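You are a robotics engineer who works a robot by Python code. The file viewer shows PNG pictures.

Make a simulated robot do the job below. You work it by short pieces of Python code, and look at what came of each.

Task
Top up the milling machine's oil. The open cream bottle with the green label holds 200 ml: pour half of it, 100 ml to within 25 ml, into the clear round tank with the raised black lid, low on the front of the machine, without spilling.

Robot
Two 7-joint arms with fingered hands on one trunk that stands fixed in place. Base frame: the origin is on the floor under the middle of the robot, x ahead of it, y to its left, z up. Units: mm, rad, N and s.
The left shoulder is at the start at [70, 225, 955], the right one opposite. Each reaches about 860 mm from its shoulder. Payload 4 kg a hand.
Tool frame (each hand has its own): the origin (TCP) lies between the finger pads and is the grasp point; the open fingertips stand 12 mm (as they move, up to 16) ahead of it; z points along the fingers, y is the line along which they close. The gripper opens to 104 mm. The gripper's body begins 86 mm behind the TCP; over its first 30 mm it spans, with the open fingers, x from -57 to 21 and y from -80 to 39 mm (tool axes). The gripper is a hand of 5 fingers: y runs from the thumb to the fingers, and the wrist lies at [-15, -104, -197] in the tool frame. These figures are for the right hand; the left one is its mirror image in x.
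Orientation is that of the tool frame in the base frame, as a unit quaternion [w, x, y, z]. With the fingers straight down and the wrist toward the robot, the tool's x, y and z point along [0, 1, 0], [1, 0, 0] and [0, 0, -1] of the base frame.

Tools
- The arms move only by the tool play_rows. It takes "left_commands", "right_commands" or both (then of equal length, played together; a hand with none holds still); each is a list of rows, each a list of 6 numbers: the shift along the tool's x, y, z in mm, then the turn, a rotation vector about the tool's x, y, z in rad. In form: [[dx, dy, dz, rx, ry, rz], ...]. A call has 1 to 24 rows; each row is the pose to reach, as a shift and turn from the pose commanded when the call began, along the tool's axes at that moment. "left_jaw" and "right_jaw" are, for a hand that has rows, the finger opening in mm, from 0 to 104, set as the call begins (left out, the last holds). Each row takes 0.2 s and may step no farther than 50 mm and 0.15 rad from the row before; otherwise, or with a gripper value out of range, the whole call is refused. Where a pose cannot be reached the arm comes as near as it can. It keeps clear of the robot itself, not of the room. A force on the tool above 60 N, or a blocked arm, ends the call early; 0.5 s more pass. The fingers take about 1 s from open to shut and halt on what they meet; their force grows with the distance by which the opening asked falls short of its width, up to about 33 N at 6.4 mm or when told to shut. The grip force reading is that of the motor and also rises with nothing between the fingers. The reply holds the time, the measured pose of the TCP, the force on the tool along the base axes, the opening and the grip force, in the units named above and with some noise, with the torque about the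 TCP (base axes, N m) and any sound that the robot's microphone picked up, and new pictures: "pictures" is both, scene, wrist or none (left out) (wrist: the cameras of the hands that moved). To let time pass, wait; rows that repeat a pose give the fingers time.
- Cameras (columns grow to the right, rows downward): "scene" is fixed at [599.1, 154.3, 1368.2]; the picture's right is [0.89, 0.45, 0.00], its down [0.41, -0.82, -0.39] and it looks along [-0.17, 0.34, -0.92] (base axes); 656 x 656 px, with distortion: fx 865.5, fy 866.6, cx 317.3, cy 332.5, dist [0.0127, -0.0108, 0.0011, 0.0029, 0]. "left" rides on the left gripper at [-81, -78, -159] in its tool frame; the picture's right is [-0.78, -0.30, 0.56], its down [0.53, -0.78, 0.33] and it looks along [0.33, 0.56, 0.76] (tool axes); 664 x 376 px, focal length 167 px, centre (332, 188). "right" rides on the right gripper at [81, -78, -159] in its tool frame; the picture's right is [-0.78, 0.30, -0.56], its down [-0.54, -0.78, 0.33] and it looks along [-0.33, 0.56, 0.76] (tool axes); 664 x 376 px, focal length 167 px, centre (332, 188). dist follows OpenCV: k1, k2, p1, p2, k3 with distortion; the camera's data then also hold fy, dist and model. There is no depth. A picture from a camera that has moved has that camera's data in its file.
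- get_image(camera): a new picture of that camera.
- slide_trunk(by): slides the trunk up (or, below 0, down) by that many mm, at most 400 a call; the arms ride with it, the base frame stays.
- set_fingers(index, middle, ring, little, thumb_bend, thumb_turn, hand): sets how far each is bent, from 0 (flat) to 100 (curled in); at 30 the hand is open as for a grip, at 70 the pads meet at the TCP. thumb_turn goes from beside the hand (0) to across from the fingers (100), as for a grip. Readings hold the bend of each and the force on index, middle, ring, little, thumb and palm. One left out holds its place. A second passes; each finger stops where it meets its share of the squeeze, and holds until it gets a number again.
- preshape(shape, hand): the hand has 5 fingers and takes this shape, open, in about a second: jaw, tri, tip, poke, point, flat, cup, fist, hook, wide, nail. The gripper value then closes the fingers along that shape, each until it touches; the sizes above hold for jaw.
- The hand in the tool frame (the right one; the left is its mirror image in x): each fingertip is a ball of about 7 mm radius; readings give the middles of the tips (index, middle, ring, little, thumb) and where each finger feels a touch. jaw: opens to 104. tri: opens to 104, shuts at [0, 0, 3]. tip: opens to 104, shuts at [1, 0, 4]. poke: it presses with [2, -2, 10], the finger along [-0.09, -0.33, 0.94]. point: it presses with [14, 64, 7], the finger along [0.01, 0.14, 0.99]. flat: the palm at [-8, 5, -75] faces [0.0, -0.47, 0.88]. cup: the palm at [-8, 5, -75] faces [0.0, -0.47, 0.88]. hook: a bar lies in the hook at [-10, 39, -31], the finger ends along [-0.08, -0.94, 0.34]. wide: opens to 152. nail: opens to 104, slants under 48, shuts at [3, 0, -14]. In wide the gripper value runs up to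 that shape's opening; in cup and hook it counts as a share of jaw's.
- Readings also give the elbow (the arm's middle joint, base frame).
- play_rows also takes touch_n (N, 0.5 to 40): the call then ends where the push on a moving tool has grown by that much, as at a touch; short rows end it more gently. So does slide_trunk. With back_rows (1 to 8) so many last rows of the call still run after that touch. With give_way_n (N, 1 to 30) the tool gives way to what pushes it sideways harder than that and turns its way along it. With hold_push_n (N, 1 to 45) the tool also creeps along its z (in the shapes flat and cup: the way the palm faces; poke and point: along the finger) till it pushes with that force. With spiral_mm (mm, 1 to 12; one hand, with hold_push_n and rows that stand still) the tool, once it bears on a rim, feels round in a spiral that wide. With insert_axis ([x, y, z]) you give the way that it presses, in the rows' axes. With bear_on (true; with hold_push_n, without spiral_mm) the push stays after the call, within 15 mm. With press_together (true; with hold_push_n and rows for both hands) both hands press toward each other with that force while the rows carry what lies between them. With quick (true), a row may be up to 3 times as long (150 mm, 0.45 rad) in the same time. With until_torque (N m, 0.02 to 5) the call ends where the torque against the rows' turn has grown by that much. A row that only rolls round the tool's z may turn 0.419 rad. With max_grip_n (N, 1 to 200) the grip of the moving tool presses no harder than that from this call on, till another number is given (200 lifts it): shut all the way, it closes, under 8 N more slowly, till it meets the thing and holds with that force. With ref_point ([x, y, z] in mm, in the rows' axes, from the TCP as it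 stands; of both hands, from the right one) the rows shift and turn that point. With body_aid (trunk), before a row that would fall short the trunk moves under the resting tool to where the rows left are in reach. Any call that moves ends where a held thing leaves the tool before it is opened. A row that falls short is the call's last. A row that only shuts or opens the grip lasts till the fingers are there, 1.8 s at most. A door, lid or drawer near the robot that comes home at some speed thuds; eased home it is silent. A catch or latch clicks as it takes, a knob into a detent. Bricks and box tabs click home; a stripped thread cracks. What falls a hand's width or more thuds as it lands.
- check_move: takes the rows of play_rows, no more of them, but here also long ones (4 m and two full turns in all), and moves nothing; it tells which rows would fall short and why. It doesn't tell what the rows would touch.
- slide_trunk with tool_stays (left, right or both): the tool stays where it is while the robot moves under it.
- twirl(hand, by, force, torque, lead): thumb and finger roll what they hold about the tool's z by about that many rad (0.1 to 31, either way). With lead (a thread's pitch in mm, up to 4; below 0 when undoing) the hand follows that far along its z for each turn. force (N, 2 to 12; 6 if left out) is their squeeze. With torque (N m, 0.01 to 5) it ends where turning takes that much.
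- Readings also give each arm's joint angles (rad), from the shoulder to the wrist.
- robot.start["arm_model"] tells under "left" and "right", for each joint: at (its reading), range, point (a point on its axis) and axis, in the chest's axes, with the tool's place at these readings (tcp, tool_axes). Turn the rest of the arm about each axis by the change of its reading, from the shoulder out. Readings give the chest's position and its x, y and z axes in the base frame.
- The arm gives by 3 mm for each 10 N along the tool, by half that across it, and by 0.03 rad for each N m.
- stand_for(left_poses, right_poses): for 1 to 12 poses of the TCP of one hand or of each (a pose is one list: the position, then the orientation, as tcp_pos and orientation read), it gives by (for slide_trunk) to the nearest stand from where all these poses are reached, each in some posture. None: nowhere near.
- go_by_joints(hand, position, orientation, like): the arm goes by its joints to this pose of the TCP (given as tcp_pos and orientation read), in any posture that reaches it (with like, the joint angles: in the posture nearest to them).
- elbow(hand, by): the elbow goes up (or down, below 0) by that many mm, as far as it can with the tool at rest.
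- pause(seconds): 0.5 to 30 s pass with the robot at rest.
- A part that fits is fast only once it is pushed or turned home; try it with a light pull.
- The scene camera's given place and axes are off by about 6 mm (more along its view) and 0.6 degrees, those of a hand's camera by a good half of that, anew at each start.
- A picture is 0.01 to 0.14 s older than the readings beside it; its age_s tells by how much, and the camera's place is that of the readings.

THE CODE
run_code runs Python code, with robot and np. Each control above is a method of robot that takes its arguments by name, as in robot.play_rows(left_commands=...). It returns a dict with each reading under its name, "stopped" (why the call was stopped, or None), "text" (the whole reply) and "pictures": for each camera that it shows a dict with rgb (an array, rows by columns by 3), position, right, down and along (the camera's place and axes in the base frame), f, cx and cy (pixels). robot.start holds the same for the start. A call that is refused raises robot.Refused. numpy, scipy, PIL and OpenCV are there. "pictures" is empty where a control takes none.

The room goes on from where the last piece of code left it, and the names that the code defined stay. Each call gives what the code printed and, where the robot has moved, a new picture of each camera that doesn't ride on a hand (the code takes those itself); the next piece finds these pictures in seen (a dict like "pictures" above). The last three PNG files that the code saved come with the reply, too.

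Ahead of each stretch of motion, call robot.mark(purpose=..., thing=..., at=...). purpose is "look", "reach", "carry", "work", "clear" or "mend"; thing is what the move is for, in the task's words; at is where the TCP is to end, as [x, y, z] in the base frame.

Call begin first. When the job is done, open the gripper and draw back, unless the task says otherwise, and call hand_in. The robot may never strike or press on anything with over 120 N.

Request:
begin()

```text
The code runs in /workdir/runs/start0.
time: 0.0
left_tcp_pos: [342.0, 506.2, 827.7]
left_orientation: [0.0, 0.707, 0.707, 0.0]
left_ft_force: [-0.4, 0.1, 0.3]
left_torque: [0.03, -0.01, 0.01]
left_finger_gap: 103.3
left_finger_force: 0.0
left_shape: jaw
left_bend: [30.0, 30.0, 30.0, 30.0, 30.0, 97.0]
left_finger forces: [0.1, 0.1, 0.0, 0.0, 0.0, 0.0]
left_fingertips: [[-6.1, 57.2, 2.4], [11.2, 58.7, 3.3], [28.2, 60.2, 0.2], [42.9, 57.0, -19.8], [-0.3, -58.6, 1.6]]
left_joint angles: [-0.431, 1.03, 1.141, 2.124, 1.361, -1.702, 0.051]
left_elbow: [12.4, 517.6, 809.9]
right_tcp_pos: [526.4, 103.2, 792.6]
right_orientation: [0.0, 0.708, 0.707, 0.0]
right_ft_force: [-0.3, 0.6, -0.1]
right_torque: [0.0, 0.02, 0.01]
right_finger_gap: 103.5
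right_finger_force: 0.0
right_shape: jaw
right_bend: [30.0, 30.0, 30.0, 30.0, 30.0, 97.0]
right_finger forces: [0.1, 0.0, 0.0, 0.1, 0.0, 0.0]
right_fingertips: [[6.1, 58.4, 2.5], [-10.7, 59.1, 4.3], [-27.5, 58.8, 0.1], [-43.1, 56.9, -18.8], [-0.5, -58.9, 1.4]]
right_joint angles: [1.791, 0.045, -1.703, 1.611, -2.005, 1.449, -1.52]
right_elbow: [392.9, -222.1, 1025.8]
trunk travel left (down, up): [-450.0, 490.0]
chest position: [0.9, -0.5, 954.7]
chest axes: [[1.0, 0.0004, -0.0001], [-0.0004, 1.0, -0.0002], [0.0001, 0.0002, 1.0]]
at 0 s; pictures: scene
```

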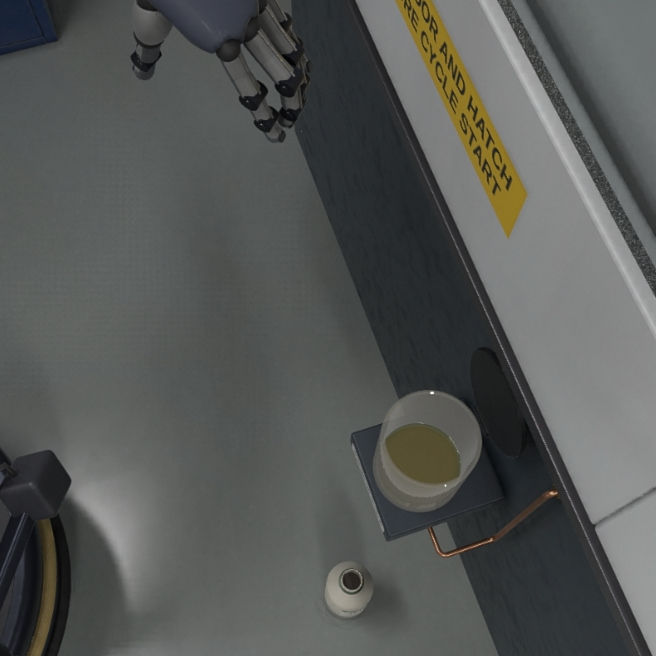

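```python
from PIL import Image
import json
print(robot.start.keys())
for k,v in robot.start.items():
    if k not in ('pictures','text'): print(k, v)
for c in ['scene','left','right']:
    r=robot.get_image(camera=c)
    p=r['pictures'][c]
    print(c,{k:v for k,v in p.items() if k!='rgb'})
    im=Image.fromarray(p['rgb'])
    im=im.resize((im.width*2,im.height*2),Image.LANCZOS)
    im.save(f'{c}0.png')
```

```text
dict_keys(['stopped', 'text', 'time', 'left_tcp_pos', 'left_orientation', 'left_ft_force', 'left_torque', 'left_finger_gap', 'left_finger_force', 'left_shape', 'left_bend', 'left_finger forces', 'left_fingertips', 'left_joint angles', 'left_elbow', 'right_tcp_pos', 'right_orientation', 'right_ft_force', 'right_torque', 'right_finger_gap', 'right_finger_force', 'right_shape', 'right_bend', 'right_finger forces', 'right_fingertips', 'right_joint angles', 'right_elbow', 'trunk travel left (down, up)', 'chest position', 'chest axes', 'pictures', 'arm_model'])
stopped None
time 0.0
left_tcp_pos [342.0, 506.2, 827.7]
left_orientation [0.0, 0.707, 0.707, 0.0]
left_ft_force [-0.4, 0.1, 0.3]
left_torque [0.03, -0.01, 0.01]
left_finger_gap 103.3
left_finger_force 0.0
left_shape jaw
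left_bend [30.0, 30.0, 30.0, 30.0, 30.0, 97.0]
left_finger forces [0.1, 0.1, 0.0, 0.0, 0.0, 0.0]
left_fingertips [[-6.1, 57.2, 2.4], [11.2, 58.7, 3.3], [28.2, 60.2, 0.2], [42.9, 57.0, -19.8], [-0.3, -58.6, 1.6]]
left_joint angles [-0.431, 1.03, 1.141, 2.124, 1.361, -1.702, 0.051]
left_elbow [12.4, 517.6, 809.9]
right_tcp_pos [526.4, 103.2, 792.6]
right_orientation [0.0, 0.708, 0.707, 0.0]
right_ft_force [-0.3, 0.6, -0.1]
right_torque [0.0, 0.02, 0.01]
right_finger_gap 103.5
right_finger_force 0.0
right_shape jaw
right_bend [30.0, 30.0, 30.0, 30.0, 30.0, 97.0]
right_finger forces [0.1, 0.0, 0.0, 0.1, 0.0, 0.0]
right_fingertips [[6.1, 58.4, 2.5], [-10.7, 59.1, 4.3], [-27.5, 58.8, 0.1], [-43.1, 56.9, -18.8], [-0.5, -58.9, 1.4]]
right_joint angles [1.791, 0.045, -1.703, 1.611, -2.005, 1.449, -1.52]
right_elbow [392.9, -222.1, 1025.8]
trunk travel left (down, up) [-450.0, 490.0]
chest position [0.9, -0.5, 954.7]
chest axes [[1.0, 0.0004, -0.0001], [-0.0004, 1.0, -0.0002], [0.0001, 0.0002, 1.0]]
arm_model {'left': {'at': [-0.43127, 1.02905, 1.14197, 2.12354, 1.36136, -1.70239, 0.05131], 'range': [[-1.15192, 2.96706], [-0.40143, 2.56563], [-2.56563, 2.56563], [0.03491, 2.51327], [-2.86234, 2.86234], [-2.00713, 2.00713], [-3.00197, 3.00197]], 'point': [[69.9, 154.8, 0.1], [69.9, 224.8, 0.1], [48.6, 309.6, -46.2], [12.8, 516.9, -143.7], [87.2, 531.4, -76.6], [237.2, 520.7, 71.1], [270.3, 520.7, 27.2]], 'axis': [[0.0, -1.0, -0.0002], [0.9085, 0.0001, -0.4179], [0.2155, -0.8569, 0.4683], [0.6774, -0.2142, -0.7037], [-0.7117, 0.0508, -0.7006], [-0.041, -0.9987, -0.0308], [-0.6018, 0.0001, 0.7986]], 'slides': [False, False, False, False, False, False, False], 'tcp': [341.7, 505.7, -126.1], 'tool_axes': [[0.0, 1.0, -0.0001], [1.0, 0.0, 0.0], [0.0, -0.0001, -1.0]]}, 'right': {'at': [1.79123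, 0.04503, -1.70309, 1.61111, -2.00486, 1.44845, -1.52018], 'range': [[-1.15192, 2.96706], [-0.40143, 2.56563], [-2.56563, 2.56563], [0.03491, 2.51327], [-2.86234, 2.86234], [-2.00713, 2.00713], [-3.00197, 3.00197]], 'point': [[69.9, -155.2, 0.0], [69.9, -225.2, 0.0], [166.4, -229.7, 21.7], [393.0, -220.3, 69.8], [415.8, -122.1, 61.4], [422.8, 86.9, 34.6], [455.9, 86.9, -9.4]], 'axis': [[0.0, -1.0, -0.0002], [0.2188, 0.0002, -0.9758], [0.9748, -0.0451, 0.2186], [-0.2111, 0.1315, 0.9686], [0.033, 0.9913, -0.1274], [-0.7975, -0.0507, -0.6011], [0.6019, 0.0005, -0.7986]], 'slides': [False, False, False, False, False, False, False], 'tcp': [527.2, 102.0, -162.7], 'tool_axes': [[-0.0005, 1.0, 0.0003], [1.0, 0.0005, 0.0001], [0.0001, 0.0003, -1.0]]}}
scene {'position': array([ 599.1,  154.3, 1368.2]), 'right': array([0.8934, 0.4493, 0.    ]), 'down': array([ 0.4146, -0.8243, -0.3855]), 'along': array([-0.1732,  0.3444, -0.9227]), 'f': 865.5, 'cx': 317.3, 'cy': 332.5, 'fy': 866.6, 'dist': array([ 0.0127, -0.0108,  0.0011,  0.0029,  0.    ]), 'model': 'radial', 'age_s': 0.047}
left {'position': array([262.8, 425.7, 985.8]), 'right': array([-0.2953, -0.7766, -0.5565]), 'down': array([-0.7765,  0.5344, -0.3337]), 'along': array([ 0.5566,  0.3336, -0.7608]), 'f': 167.2, 'cx': 332.0, 'cy': 188.0, 'age_s': 0.025}
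right {'position': array([449.1, 185.4, 951. ]), 'right': array([ 0.2981, -0.7751,  0.557 ]), 'down': array([-0.777 , -0.536 , -0.3301]), 'along': array([ 0.5545, -0.3344, -0.7621]), 'f': 167.2, 'cx': 332.0, 'cy': 188.0, 'age_s': 0.031}
at 0 s; pictures: scene0.png, left0.png, right0.png
```

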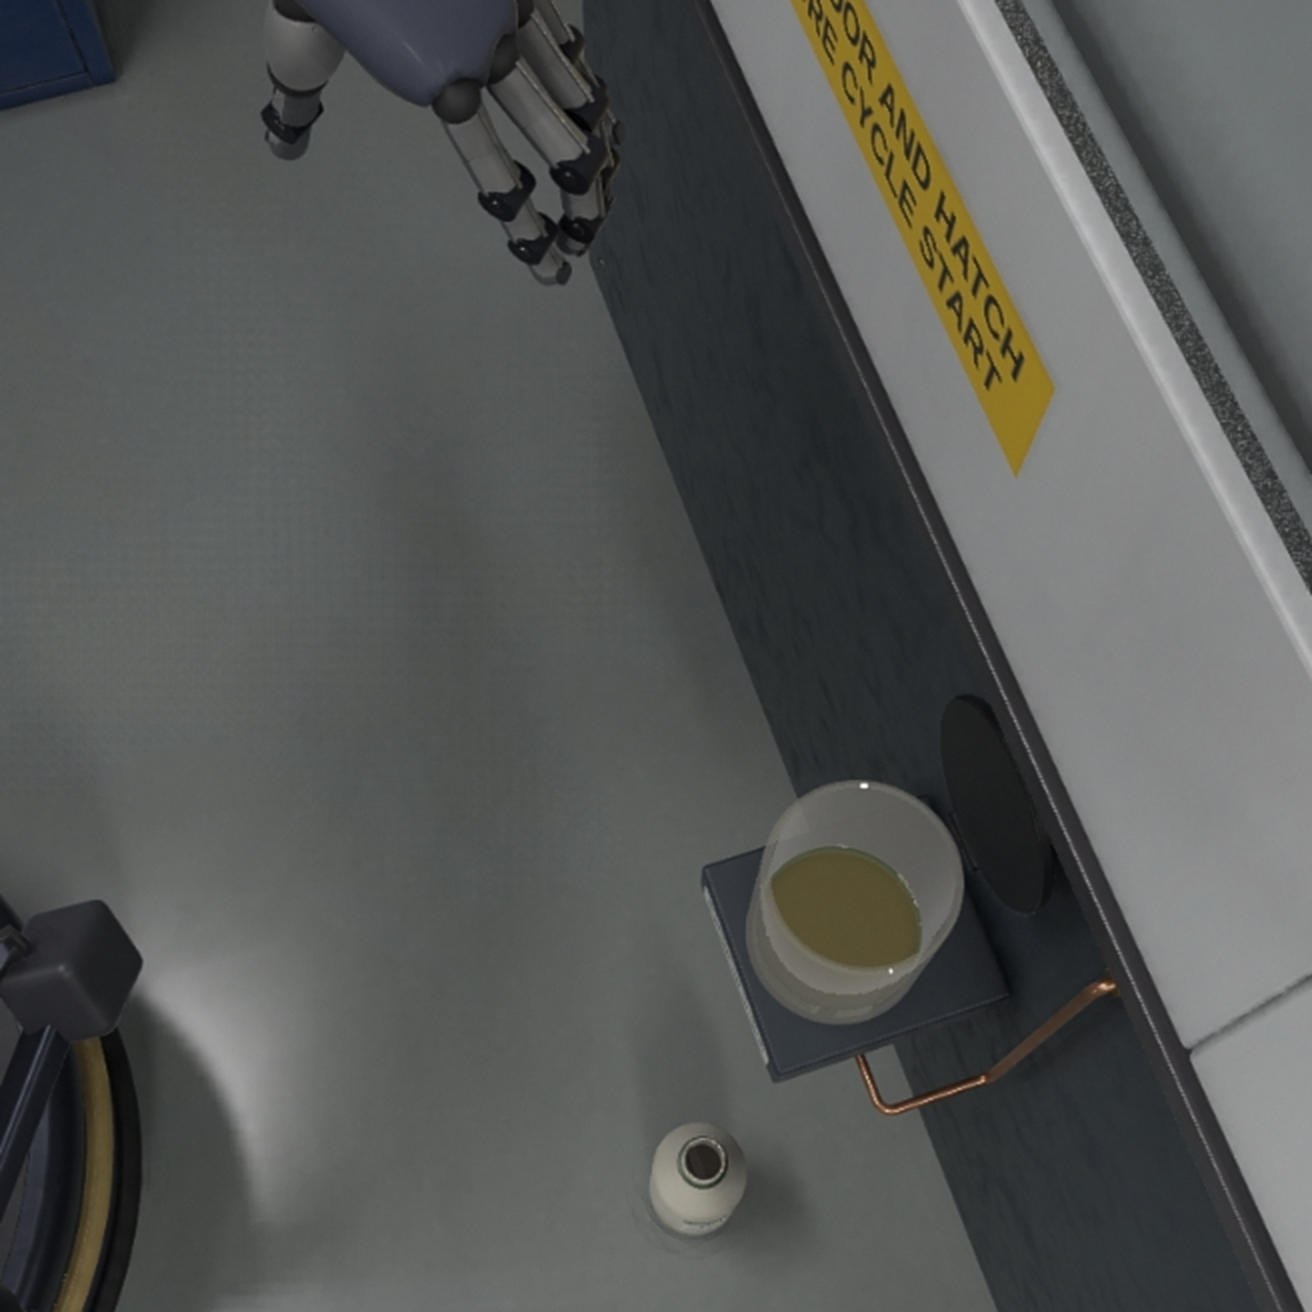

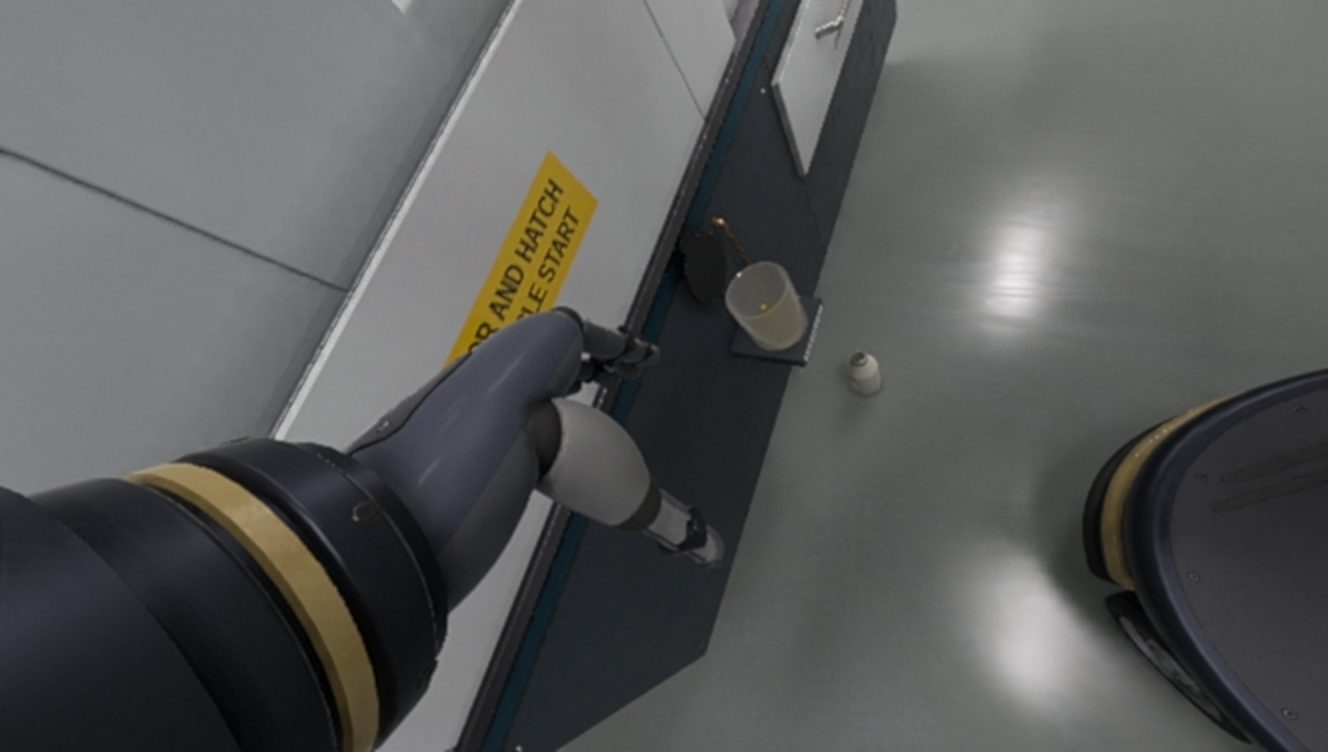

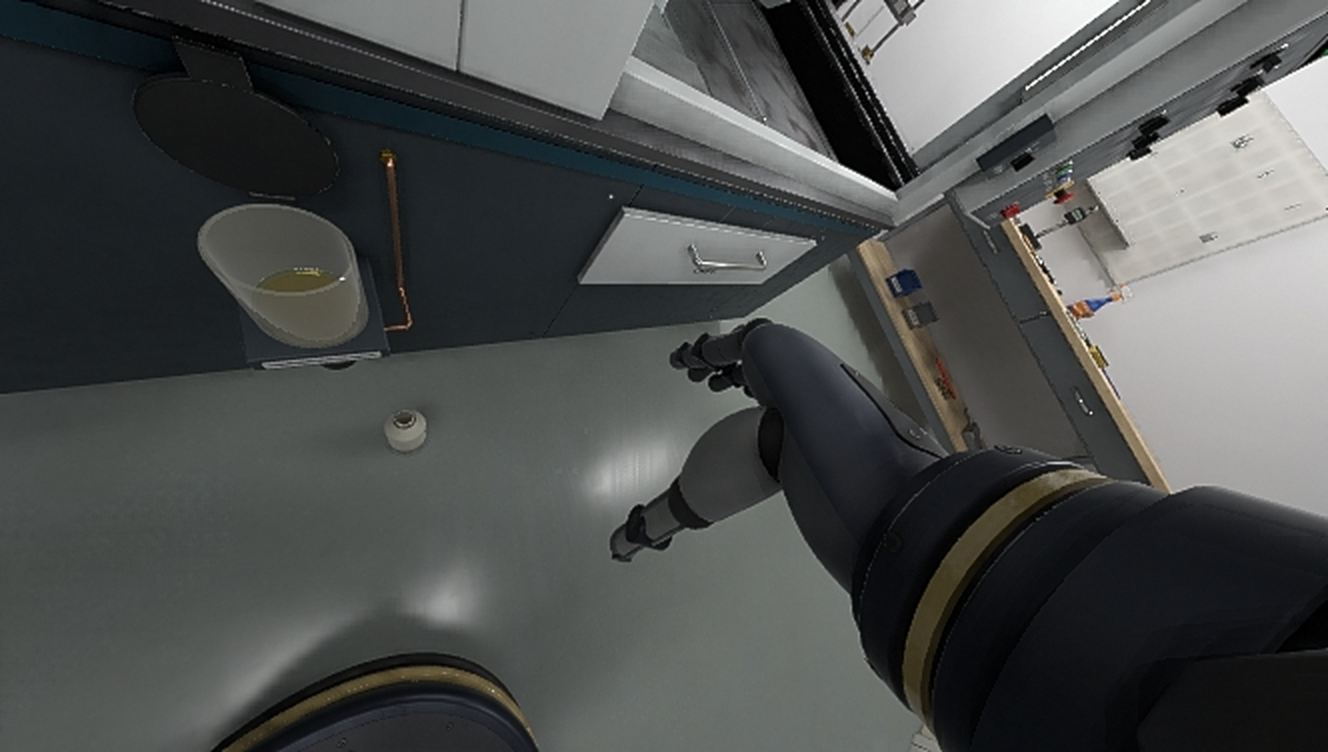

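```python
import cv2
def grab(c,n=6):
    ps=[robot.get_image(camera=c)['pictures'][c] for i in range(n)]
    p=dict(ps[-1]); p['rgb']=np.mean([q['rgb'].astype(float) for q in ps],0).round().astype(np.uint8)
    for k in ('position','right','down','along'):
        p[k]=np.mean([q[k] for q in ps],0)
    return p
def ray(p,u,v):
    if 'dist' in p and p['dist'] is not None:
        K=np.array([[p['f'],0,p['cx']],[0,p.get('fy',p['f']),p['cy']],[0,0,1]])
        x,y=cv2.undistortPoints(np.array([[[u,v]]],float),K,np.array(p['dist'],float))[0,0]
    else:
        x,y=(u-p['cx'])/p['f'],(v-p['cy'])/p['f']
    d=x*np.array(p['right'])+y*np.array(p['down'])+np.array(p['along'])
    return np.array(p['position']),d/np.linalg.norm(d)
def proj(p,P):
    P=np.atleast_2d(np.array(P,float))-p['position']
    X=np.stack([P@p['right'],P@p['down'],P@p['along']],1)
    if 'dist' in p and p['dist'] is not None:
        K=np.array([[p['f'],0,p['cx']],[0,p.get('fy',p['f']),p['cy']],[0,0,1]])
        return cv2.projectPoints(X,np.zeros(3),np.zeros(3),K,np.array(p['dist'],float))[0][:,0]
    return np.stack([p['cx']+p['f']*X[:,0]/X[:,2],p['cy']+p['f']*X[:,1]/X[:,2]],1)
def tri(*obs):
    A=np.zeros((3,3));b=np.zeros(3);rs=[]
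    for p,u,v in obs:
        o,d=ray(p,u,v);M=np.eye(3)-np.outer(d,d);A+=M;b+=M@o;rs.append((o,M))
    X=np.linalg.solve(A,b)
    return X.round(1),[round(np.linalg.norm(M@(X-o)),1) for o,M in rs]
def atz(p,u,v,z):
    o,d=ray(p,u,v);return (o+d*(z-o[2])/d[2]).round(1)
def zoom(p,box,s,name,gain=1.0,pts=None,grid=10):
    x0,y0,x1,y1=box
    a=np.clip(p['rgb'][y0:y1,x0:x1].astype(float)*gain,0,255).astype(np.uint8)
    a=cv2.resize(a,None,fx=s,fy=s,interpolation=cv2.INTER_CUBIC)
    a=np.ascontiguousarray(a)
    if grid:
        for x in range((x0//grid+1)*grid,x1,grid):
            X=int((x-x0+.5)*s); cv2.line(a,(X,0),(X,8),(255,255,0),1); cv2.putText(a,str(x),(X-12,20),0,0.35,(255,255,0),1)
        for y in range((y0//grid+1)*grid,y1,grid):
            Y=int((y-y0+.5)*s); cv2.line(a,(0,Y),(8,Y),(255,255,0),1); cv2.putText(a,str(y),(10,Y+4),0,0.35,(255,255,0),1)
    if pts is not None:
        for u,v in pts:
            if np.isfinite(u) and abs(u)<5000 and abs(v)<5000: cv2.circle(a,(int((u-x0+.5)*s),int((v-y0+.5)*s)),1,(255,0,0),-1)
    if name: Image.fromarray(a).save(name)
    return a
S0,L0,R0=grab('scene'),grab('left'),grab('right')
zoom(S0,(300,330,580,650),4,'a.png',1.6,grid=20)
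zoom(L0,(330,95,460,210),8,'b.png',1.6)
zoom(R0,(55,10,235,240),5,'c.png',1.6)
```

```text
at 0 s; pictures: a.png, b.png, c.png
```

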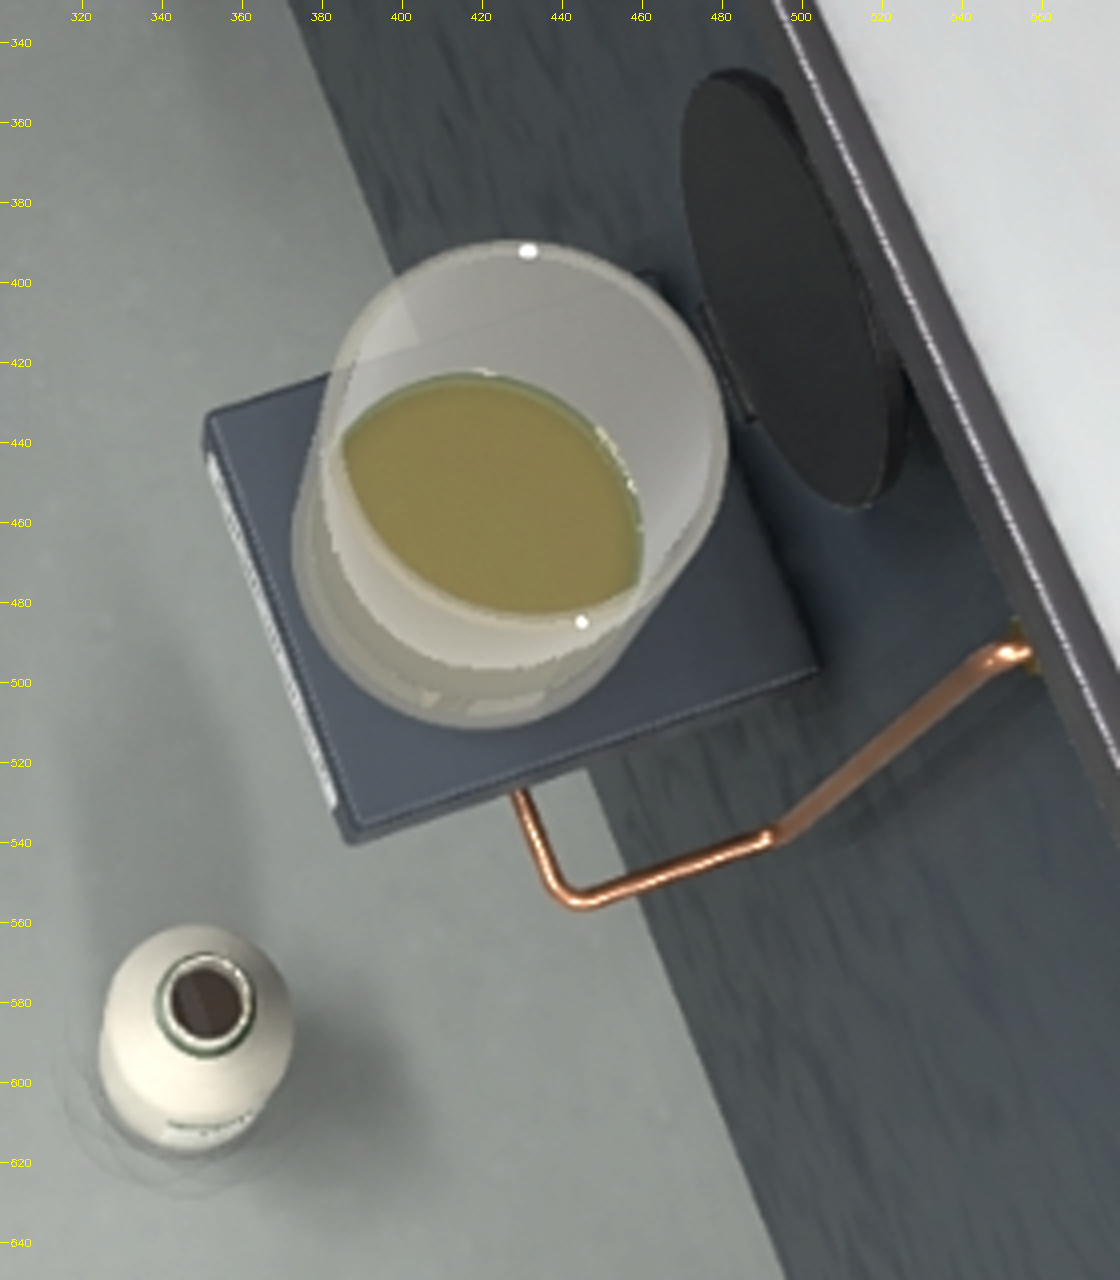

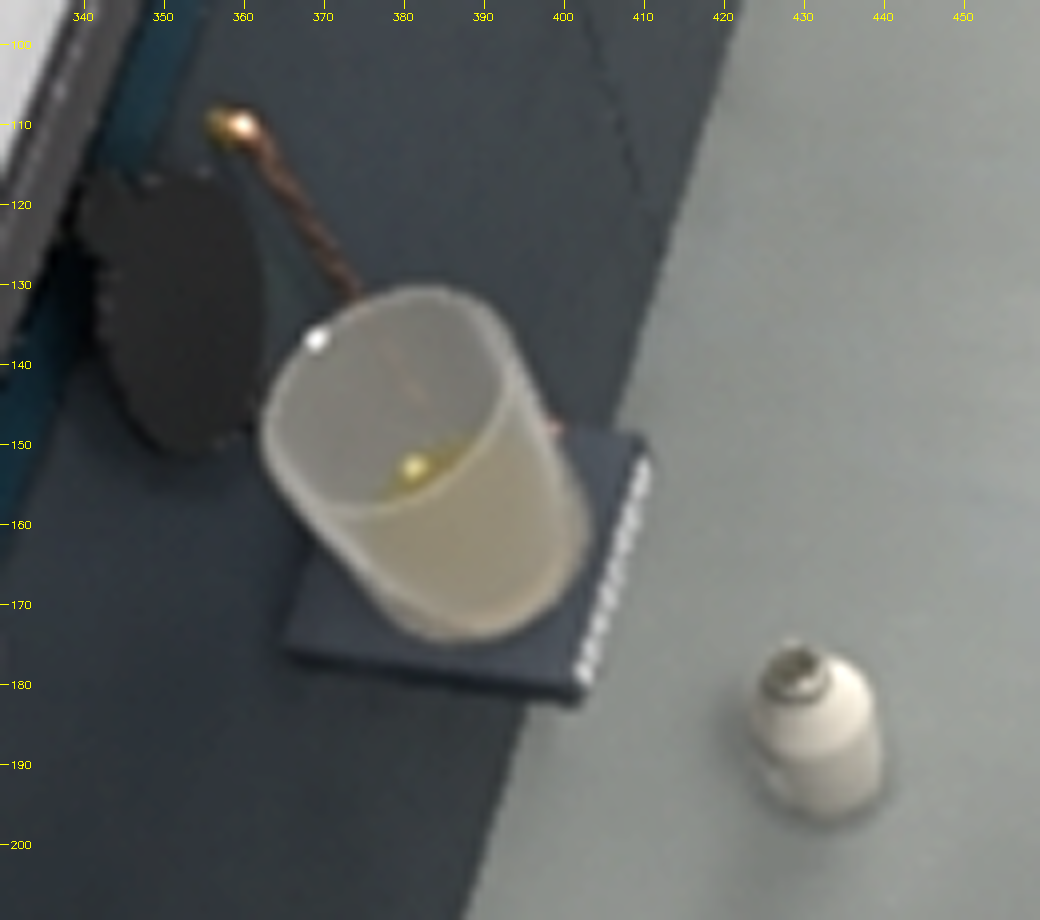

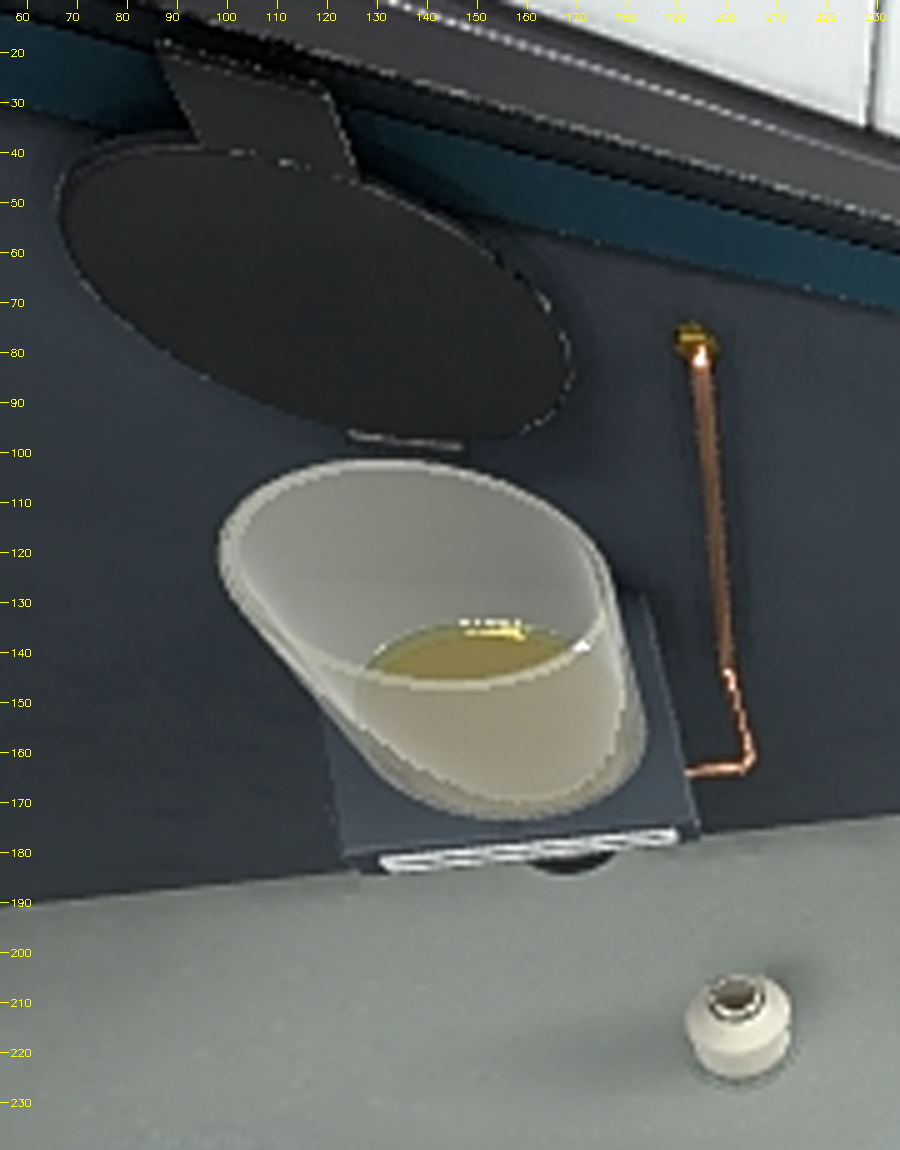

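```python
print('mouth',tri((S0,351.3,579),(L0,429,177.5),(R0,202,208.5)))
print('shelf FL',tri((S0,351.5,433.5),(L0,402,180),(R0,123,179.5)))
print('shelf FR',tri((S0,389,535.5),(L0,410,149.5),(R0,194,174.5)))
print('shelf RR',tri((S0,504,496),(R0,183,129)))
print('pipe top',tri((S0,553,492),(L0,359.5,110),(R0,194.5,80)))
print('pipe elbow',tri((S0,443,555),(R0,205,162.5)))
from scipy.optimize import least_squares
def fit_circle(obs,x0):
    def res(x):
        out=[]
        t=np.linspace(0,2*np.pi,720)
        C=np.stack([x[0]+x[3]*np.cos(t),x[1]+x[3]*np.sin(t),x[2]+0*t],1)
        for p,pts in obs:
            for u,v in pts:
                P=atz(p,u,v,x[2]) if False else None
                o,d=ray(p,u,v);P=o+d*(x[2]-o[2])/d[2]
                out.append(np.hypot(P[0]-x[0],P[1]-x[1])-x[3])
        return np.array(out)
    r=least_squares(res,x0);return r.x.round(1),np.abs(r.fun).mean().round(2)
def zc(box,s,pts): return [(box[0]+x/s-.5,box[1]+y/s-.5) for x,y in pts]
sp=zc((300,330),4,[(520,240),(420,265),(350,335),(326,420),(728,430),(700,345),(630,272),(700,545),(640,600),(560,625),(440,600),(360,520)])
lp=zc((330,95),8,[(420,286),(330,320),(262,425),(290,490),(360,518),(460,470),(515,380),(490,310)])
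rp=zc((55,10),5,[(218,550),(260,490),(390,459),(520,485),(610,580),(560,665),(450,690),(330,665),(250,615)])
print('rim',fit_circle([(S0,sp),(L0,lp),(R0,rp)],[600,250,600,45]))
print('rim SR',fit_circle([(S0,sp),(R0,rp)],[600,250,600,45]))
print('rim SL',fit_circle([(S0,sp),(L0,lp)],[600,250,600,45]))
print('rim LR',fit_circle([(R0,rp),(L0,lp)],[600,250,600,45]))
# machine base at floor
for u,v in [(372,330),(397,397),(447,523),(496,649)]: print('floor edge S',atz(S0,u,v,0))
for u,v in [(55,191.5),(235,172.5),(273,168)]: print('floor edge R',atz(R0,u,v,0))
for u,v in [(422,95),(387,210),(353,326)]: print('floor edge L',atz(L0,u,v,0))
print('bottle base S',atz(S0,345,617,0),atz(S0,324.5,593,0), 'L', atz(L0,433.5,197.5,0),'R',atz(R0,203,225,0))
```

```text
mouth (array([582.4, 307.3, 199.1]), [np.float64(10.5), np.float64(7.1), np.float64(5.2)])
shelf FL (array([519.5, 411.9, 453.5]), [np.float64(7.8), np.float64(4.6), np.float64(6.1)])
shelf FR (array([602.1, 332.5, 446.8]), [np.float64(8.3), np.float64(6.8), np.float64(3.5)])
shelf RR (array([685.8, 413. , 471.8]), [np.float64(1.3), np.float64(1.3)])
pipe top (array([711.1, 396.8, 623.8]), [np.float64(6.8), np.float64(6.9), np.float64(1.5)])
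pipe elbow (array([655.9, 338.9, 426.5]), [np.float64(1.8), np.float64(1.8)])
rim (array([598.1, 409.2, 575.5,  47.1]), np.float64(4.0))
rim SR (array([594.6, 398.7, 591.6,  45.4]), np.float64(0.74))
rim SL (array([596.6, 409.4, 575.8,  47.5]), np.float64(4.76))
rim LR (array([607.3, 416. , 564.9,  48.6]), np.float64(1.65))
floor edge S [424.  711.3  -0. ]
floor edge S [512.5 620.9   0. ]
floor edge S [668.5 467.7   0. ]
floor edge S [806.2 330.5   0. ]
floor edge R [474.  712.9   0. ]
floor edge R [858.1 334.1   0. ]
floor edge R [1010.1  188.7    0. ]
floor edge L [1197.7   -4.4    0. ]
floor edge L [619.4 573.9   0. ]
floor edge L [ 154.6 1029.2    0. ]
bottle base S [587.1 270.    0. ] [544.2 287.1   0. ] L [556.7 330.9   0. ] R [563.8 294.4   0. ]
at 0 s; pictures: none, as the robot has not moved
```

```python
from scipy.spatial.transform import Rotation as Rot
def q2R(q): return Rot.from_quat([q[1],q[2],q[3],q[0]]).as_matrix()
def R2q(R):
    q=Rot.from_matrix(R).as_quat(); return [float(q[3]),float(q[0]),float(q[1]),float(q[2])]
st=robot.start
def tips(r,h): return np.array(r[h+'_tcp_pos'])+np.array(r[h+'_fingertips'])@q2R(r[h+'_orientation']).T
TL,TR=tips(st,'left'),tips(st,'right')
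print(proj(S0,TL)); print(proj(L0,TL)); print(proj(R0,TR))
zoom(S0,(110,0,330,160),5,'a.png',1.8,pts=proj(S0,TL))
zoom(L0,(270,140,390,300),6,'b.png',1.8,pts=proj(L0,TL))
zoom(R0,(280,140,400,300),6,'c.png',1.8,pts=proj(R0,TR))
```

```text
[[286.748725   122.56769486]
 [298.99866274 107.19779835]
 [310.80677417  89.05738172]
 [315.71243586  56.06011213]
 [158.81212016  61.25216752]]
[[325.44272166 178.54911028]
 [315.9316473  184.9372327 ]
 [305.24702229 189.90537933]
 [287.53623854 192.76809463]
 [353.46685271 271.90844819]]
[[339.39813607 179.39203819]
 [348.01896445 186.24289187]
 [358.82100745 191.90824159]
 [376.60638027 194.80209441]
 [311.58618267 274.66898972]]
at 0 s; pictures: a.png, b.png, c.png
```

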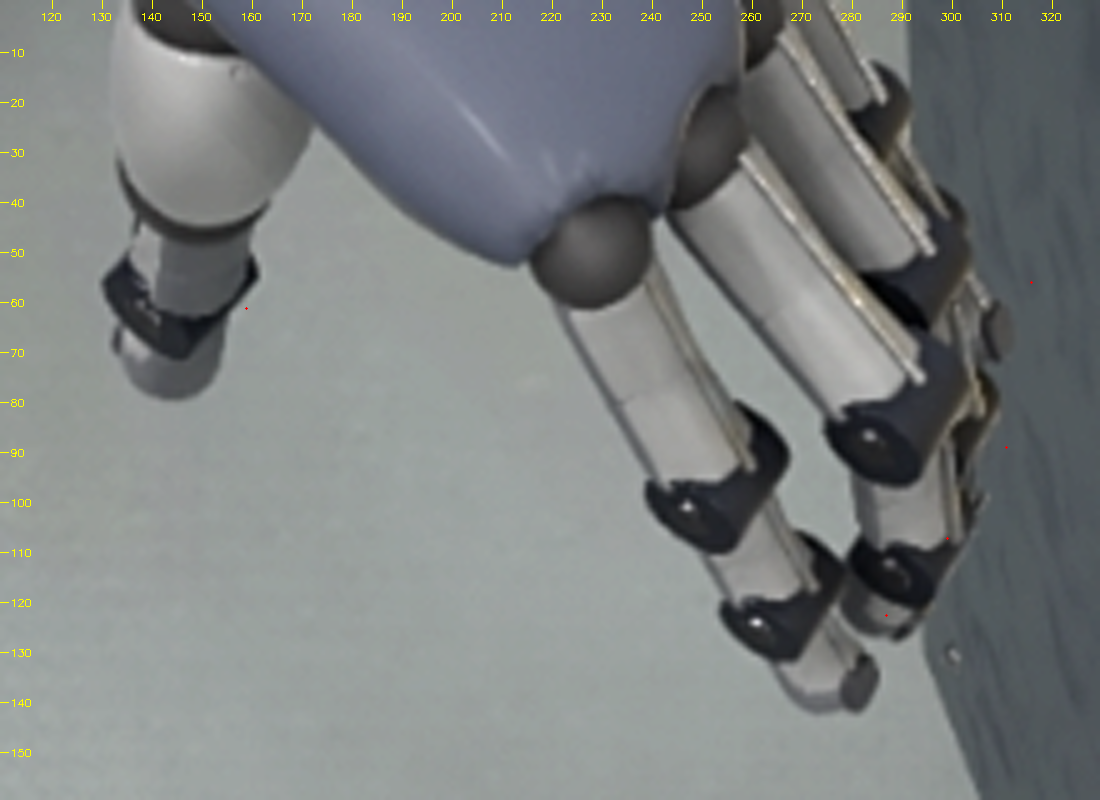

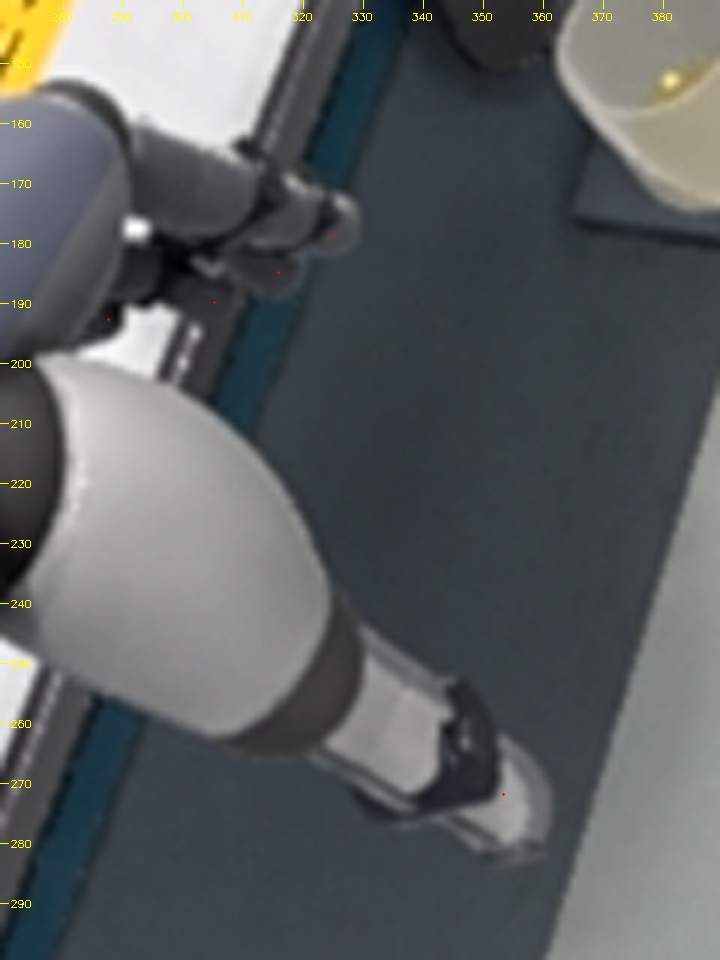

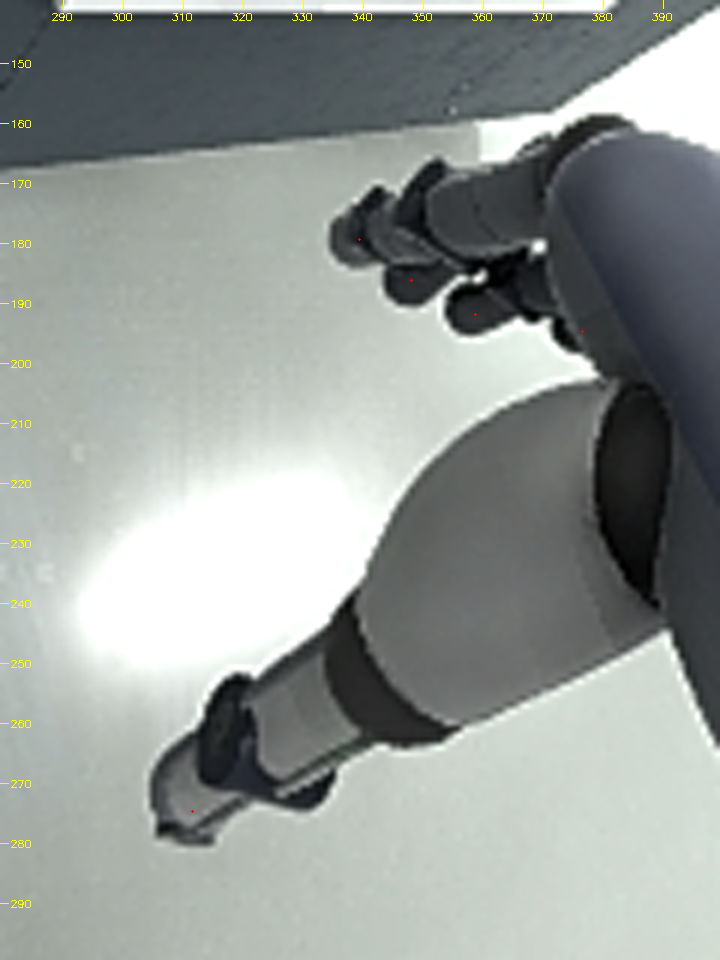

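```python
zoom(R0,(60,0,460,130),3,'a.png',1.5,grid=20)
zoom(L0,(200,0,460,200),4,'b.png',1.5,grid=20)
zoom(S0,(330,0,656,656),2,'c.png',1.5,grid=40)
def adj(p,e):
    # e: 3 shift, 3 rot in camera axes
    B=np.stack([p['right'],p['down'],p['along']],1)
    U,_,Vt=np.linalg.svd(B);B=U@Vt
    q=dict(p);q['position']=np.array(p['position'])+B@e[:3]
    B2=B@Rot.from_rotvec(e[3:]).as_matrix()
    q['right'],q['down'],q['along']=B2.T
    return q
cams={'S0':(S0,'scene'),'L0':(L0,'left'),'R0':(R0,'right')}
feat={'mouth':[('S0',351.3,579),('L0',429,177.5),('R0',202,208.5)],
'FL':[('S0',351.5,433.5),('L0',402,180),('R0',123,179.5)],
'FR':[('S0',389,535.5),('L0',410,149.5),('R0',194,174.5)],
'RR':[('S0',504,496),('R0',183,129)],
'pipe':[('S0',553,492),('L0',359.5,110),('R0',194.5,80)],
'elb':[('S0',443,555),('R0',205,162.5)],
'sign':[('S0',508,238),('L0',299,101)],
'sign2':[('S0',527,194.5),('L0',274.5,75.5)]}
known=[('S0',TL[0],274.5,132.5,2),('S0',TL[4],143.5,69,2),('S0',TL[1],287,118,2),
('L0',TL[0],324.5,177,1),('L0',TL[1],315,184.5,1),('L0',TL[4],354,272,1.5),
('R0',TR[0],339.3,179,1),('R0',TR[1],348,186,1),('R0',TR[2],358.3,191,1),('R0',TR[4],311.6,273,1.5)]
rims=[('S0',sp),('L0',lp),('R0',rp)]
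def bundle():
    names=list(feat)
    X0=[tri(*[(cams[c][0],u,v) for c,u,v in feat[n]])[0] for n in names]
    x0=np.concatenate([np.zeros(18),[598,405,585,46],np.ravel(X0)])
    idx={'scene':0,'left':6,'right':12}
    def res(x):
        C={k:adj(p,x[idx[t]:idx[t]+6]*[1,1,1,.001,.001,.001]) for k,(p,t) in cams.items()}
        out=list(x[:6]/[4,4,7,7,7,7])+list(x[6:12]/[2,2,3,4,4,4])+list(x[12:18]/[2,2,3,4,4,4])
        for i,n in enumerate(names):
            for c,u,v in feat[n]:
                out+=list((proj(C[c],x[22+3*i:25+3*i])[0]-[u,v])/(1.2 if c[0]=='S' else .6))
        for c,P,u,v,s in known: out+=list((proj(C[c],P)[0]-[u,v])/s)
        for c,pts in rims:
            for u,v in pts:
                o,d=ray(C[c],u,v);t=(x[20]-o[2])/d[2];P=o+d*t
                out.append((np.hypot(P[0]-x[18],P[1]-x[19])-x[21])/(t/C[c]['f'])/(1.2 if c[0]=='S' else .6))
        return np.array(out)
    r=least_squares(res,x0,loss='soft_l1');x=r.x
    cov=np.linalg.inv(r.jac.T@r.jac);sd=np.sqrt(np.diag(cov))
    E={t:x[i:i+6]*[1,1,1,.001,.001,.001] for t,i in idx.items()}
    print('rms',np.sqrt(np.mean(r.fun**2)).round(2),'cams',x[:18].round(1).reshape(3,6))
    print('rim',x[18:22].round(1),sd[18:22].round(1))
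    for i,n in enumerate(names): print(n,x[22+3*i:25+3*i].round(1),sd[22+3*i:25+3*i].round(1))
    return E,x[18:22],{n:x[22+3*i:25+3*i] for i,n in enumerate(names)}
E,RIM,PT=bundle()
```

```text
rms 0.5 cams [[ 2.1 -5.1 -3.9  1.5 12.1 -0.7]
 [ 0.7  0.9  2.6 -1.3  1.3  2.5]
 [ 0.6  0.2 -3.4 -0.6 -2.9  1.2]]
rim [603.6 417.5 567.1  48. ] [2.3 1.5 3.9 0.5]
mouth [587.6 313.7 183.7] [ 3.5  2.4 11.6]
FL [523.4 419.9 445.8] [2.2 2.3 6.4]
FR [607.  338.6 437. ] [2.8 1.8 6.3]
RR [700.7 433.4 438.5] [3.9 3.  8.1]
pipe [718.4 403.7 617.2] [3.3 1.7 3.9]
elb [670.1 356.3 385.1] [3.8 2.7 9.8]
sign [592.4 493.4 827.9] [2.  1.6 2.1]
sign2 [592.3 493.3 886.2] [2.  1.6 1.9]
at 0 s; pictures: a.png, b.png, c.png
```

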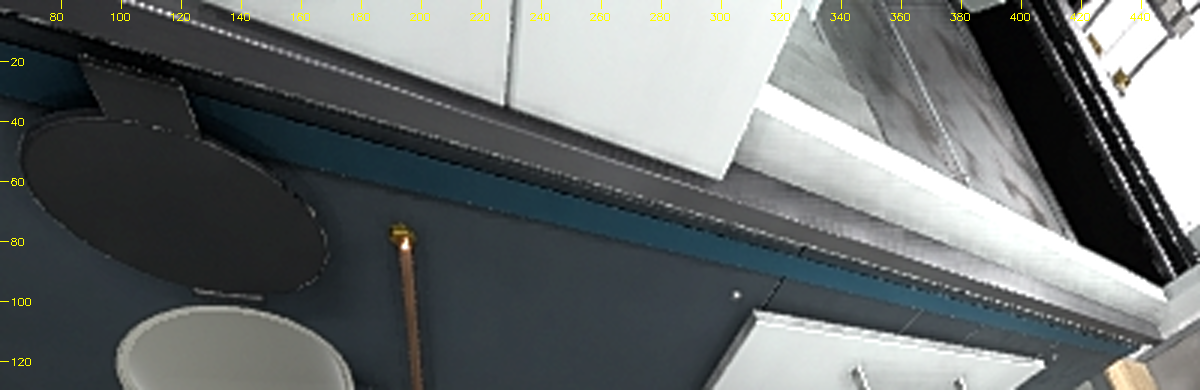

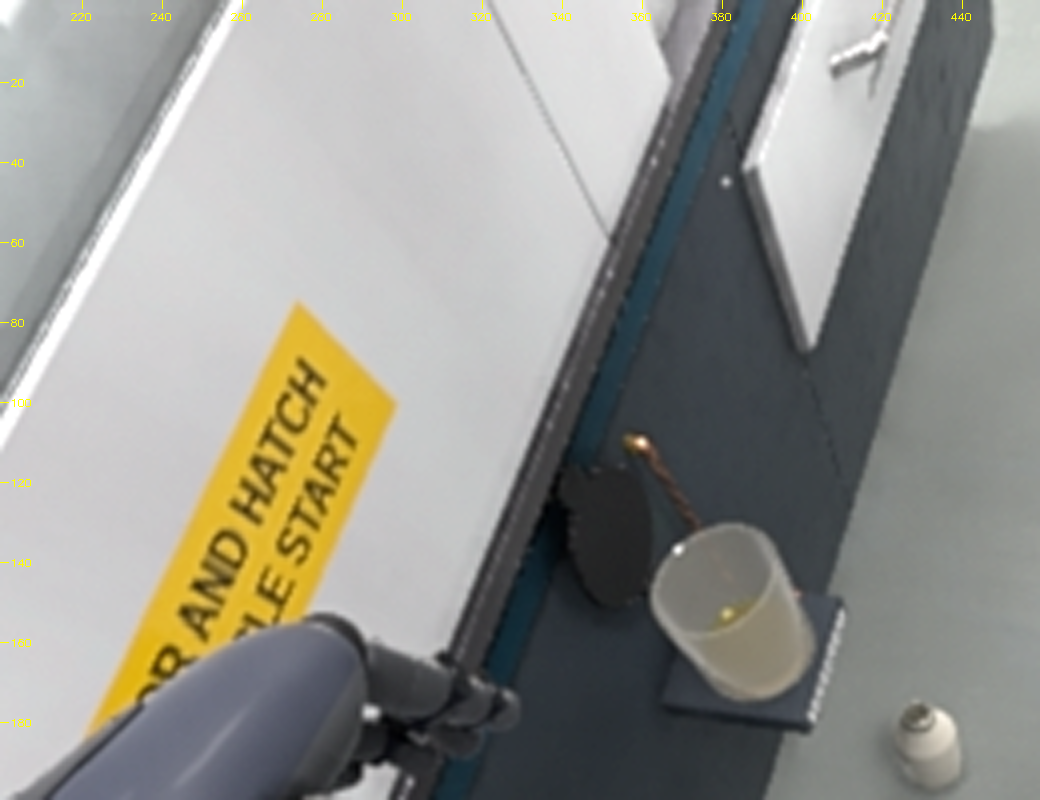

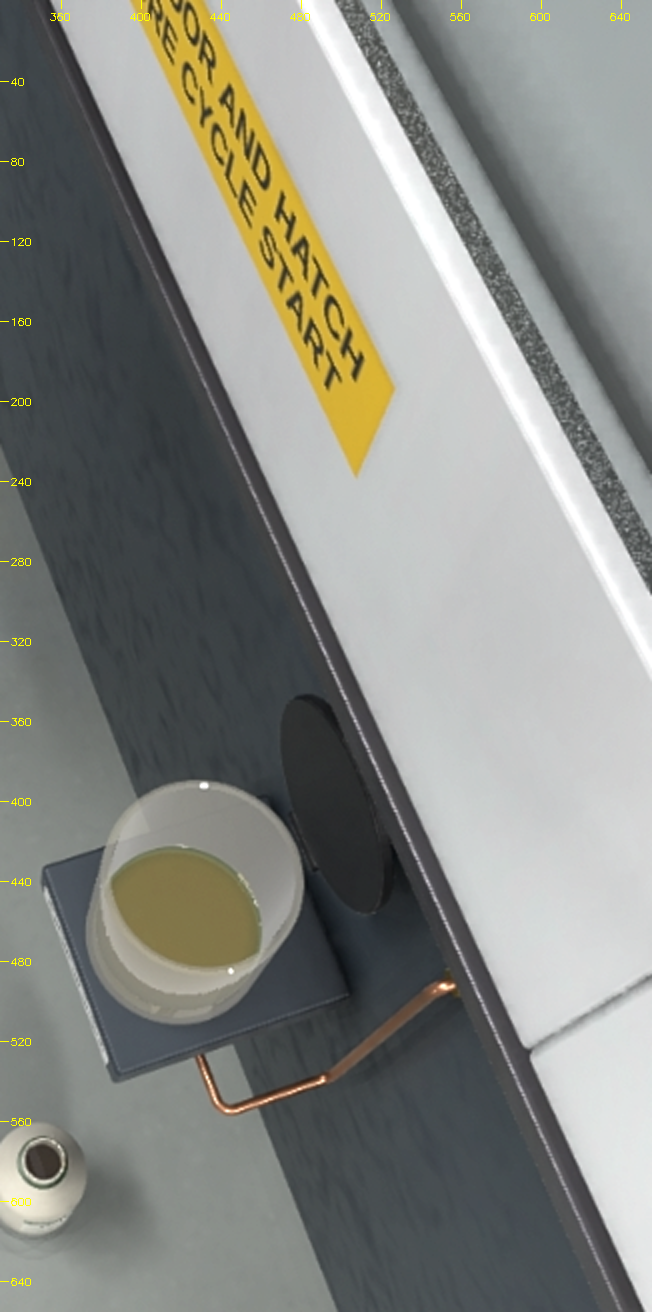

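```python
S,L,Rr=adj(S0,E['scene']),adj(L0,E['left']),adj(R0,E['right'])
nv=np.array([1,1,0])/2**.5; tv=np.array([1,-1,0])/2**.5
def nt(P): P=np.array(P); return np.array([P@nv,P@tv,P[2]]).round(1)
def line_nz(*obs):
    A=[];b=[]
    for p,u,v in obs:
        o,d=ray(p,u,v); m=np.array([d[2],-(d@nv)]); m/=np.linalg.norm(m)
        A.append(m); b.append(m@[o@nv,o[2]])
    x=np.linalg.lstsq(np.array(A),np.array(b),rcond=None)[0]; return x.round(1),(np.array(A)@x-b).round(1)
print('rail highlight',line_nz((S,493.5,330),(S,580,522),(Rr,135,10.5),(Rr,235,43),(L,351.5,65),(L,314,160)))
print('door corner',tri((S,595.5,526),(Rr,228.5,35),(L,352.5,59.5)), nt(tri((S,595.5,526),(Rr,228.5,35),(L,352.5,59.5))[0]))
print('hinge',nt(tri((S,475,406),(Rr,124.5,96.5))[0]),nt(tri((S,487,434),(Rr,147,99))[0]))
print('lid top',nt(tri((Rr,126,45.5),(S,522,415))[0]))
for k,v in PT.items(): print(k,nt(v))
print('tank',nt(RIM[:3]))
for u,v in [(372,330),(447,523),(496,649)]: print('floor edge S',nt(atz(S,u,v,0)))
for u,v in [(55,191.5),(235,172.5)]: print('floor edge R',nt(atz(Rr,u,v,0)))
for u,v in [(422,95),(387,210),(353,326)]: print('floor edge L',nt(atz(L,u,v,0)))
for z in (50,150,250,350):
    print(z,'S',atz(S,70,590,z),atz(S,60,515,z),'R',atz(Rr,215,327,z),atz(Rr,150,345,z),atz(Rr,260,355,z),'L',atz(L,542,260,z),atz(L,600,203,z),atz(L,565,300,z))
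print('bottle base S',atz(S,345,617,0),atz(S,324.5,593,0), 'L', atz(L,433.5,197.5,0),'R',atz(Rr,203,225,0))
# arm model
AM=st['arm_model']['left']
def fk(q,hand='left',chest=np.array([0.9,-0.5,954.7])):
    M=st['arm_model'][hand];R=np.eye(3);t=np.zeros(3);pts=[];axs=[]
    for i in range(7):
        a=np.array(M['axis'][i]);p=np.array(M['point'][i])
        pts.append(R@p+t+chest);axs.append(R@a)
        Ri=Rot.from_rotvec(a/np.linalg.norm(a)*(q[i]-M['at'][i])).as_matrix()
        t=t+R@(p-Ri@p);R=R@Ri
    return R@np.array(M['tcp'])+t+chest,R@np.array(M['tool_axes']).T,np.array(pts),np.array(axs)
P_,R_,pts_,ax_=fk(AM['at']);print(P_,R_.round(2));print(((pts_-P_)@R_).round(0))
```

```text
rail highlight (array([761.7, 739.5]), array([-0.6, -0.5, -2.6, -2. ,  2.6,  2.9]))
door corner (array([734.5, 354.1, 740.3]), [np.float64(0.9), np.float64(1.3), np.float64(1.0)]) [769.8 269.  740.3]
hinge [771.5 117.9 574. ] [772.2 146.2 572.9]
lid top [780.3 152.2 667.1]
mouth [637.3 193.6 183.7]
FL [667.   73.2 445.8]
FR [668.7 189.8 437. ]
RR [802.  189.  438.5]
pipe [793.5 222.5 617.2]
elb [725.8 221.9 385.1]
sign [767.8  70.  827.9]
sign2 [767.6  70.  886.2]
tank [722.  131.5 567.1]
floor edge S [ 824.9 -204.4    0. ]
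floor edge S [824.4 142.6   0. ]
floor edge S [824.  338.2   0. ]
floor edge R [ 841.  -175.1    0. ]
floor edge R [843.9 366.5   0. ]
floor edge L [840.  842.8   0. ]
floor edge L [842.   29.7   0. ]
floor edge L [ 836.9 -619.4    0. ]
50 S [223.  131.7  50. ] [149.8 217.5  50. ] R [255.6  37.9  50. ] [176.6 191.8  50. ] [ 208.3 -175.1   50. ] L [174.1 187.8  50. ] [267.8 -51.2  50. ] [ 61.7 220.4  50. ]
150 S [251.5 133.7 150. ] [183.8 213.  150. ] R [276.8  54.3 150. ] [206.5 191.1 150. ] [ 234.7 -135.1  150. ] L [183.7 213.4 150. ] [267.3  -0.  150. ] [ 83.3 242.5 150. ]
250 S [279.9 135.7 250. ] [217.8 208.5 250. ] R [298.   70.7 250. ] [236.5 190.5 250. ] [261.1 -95.2 250. ] L [193.2 239.  250. ] [266.8  51.2 250. ] [104.9 264.6 250. ]
350 S [308.3 137.7 350. ] [251.7 204.  350. ] R [319.2  87.1 350. ] [266.4 189.8 350. ] [287.6 -55.2 350. ] L [202.8 264.6 350. ] [266.4 102.4 350. ] [126.5 286.7 350. ]
bottle base S [601.1 283.2   0. ] [558.1 300.5   0. ] L [553.6 332.4   0. ] R [560.8 297.9   0. ]
[342.6 505.2 828.6] [[ 0.  1.  0.]
 [ 1.  0. -0.]
 [-0.  0. -1.]]
[[-351. -272. -126.]
 [-281. -272. -126.]
 [-196. -293.  -80.]
 [  11. -329.   18.]
 [  26. -254.  -50.]
 [  15. -104. -197.]
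 [  15.  -71. -153.]]
at 0 s; pictures: none, as the robot has not moved
```

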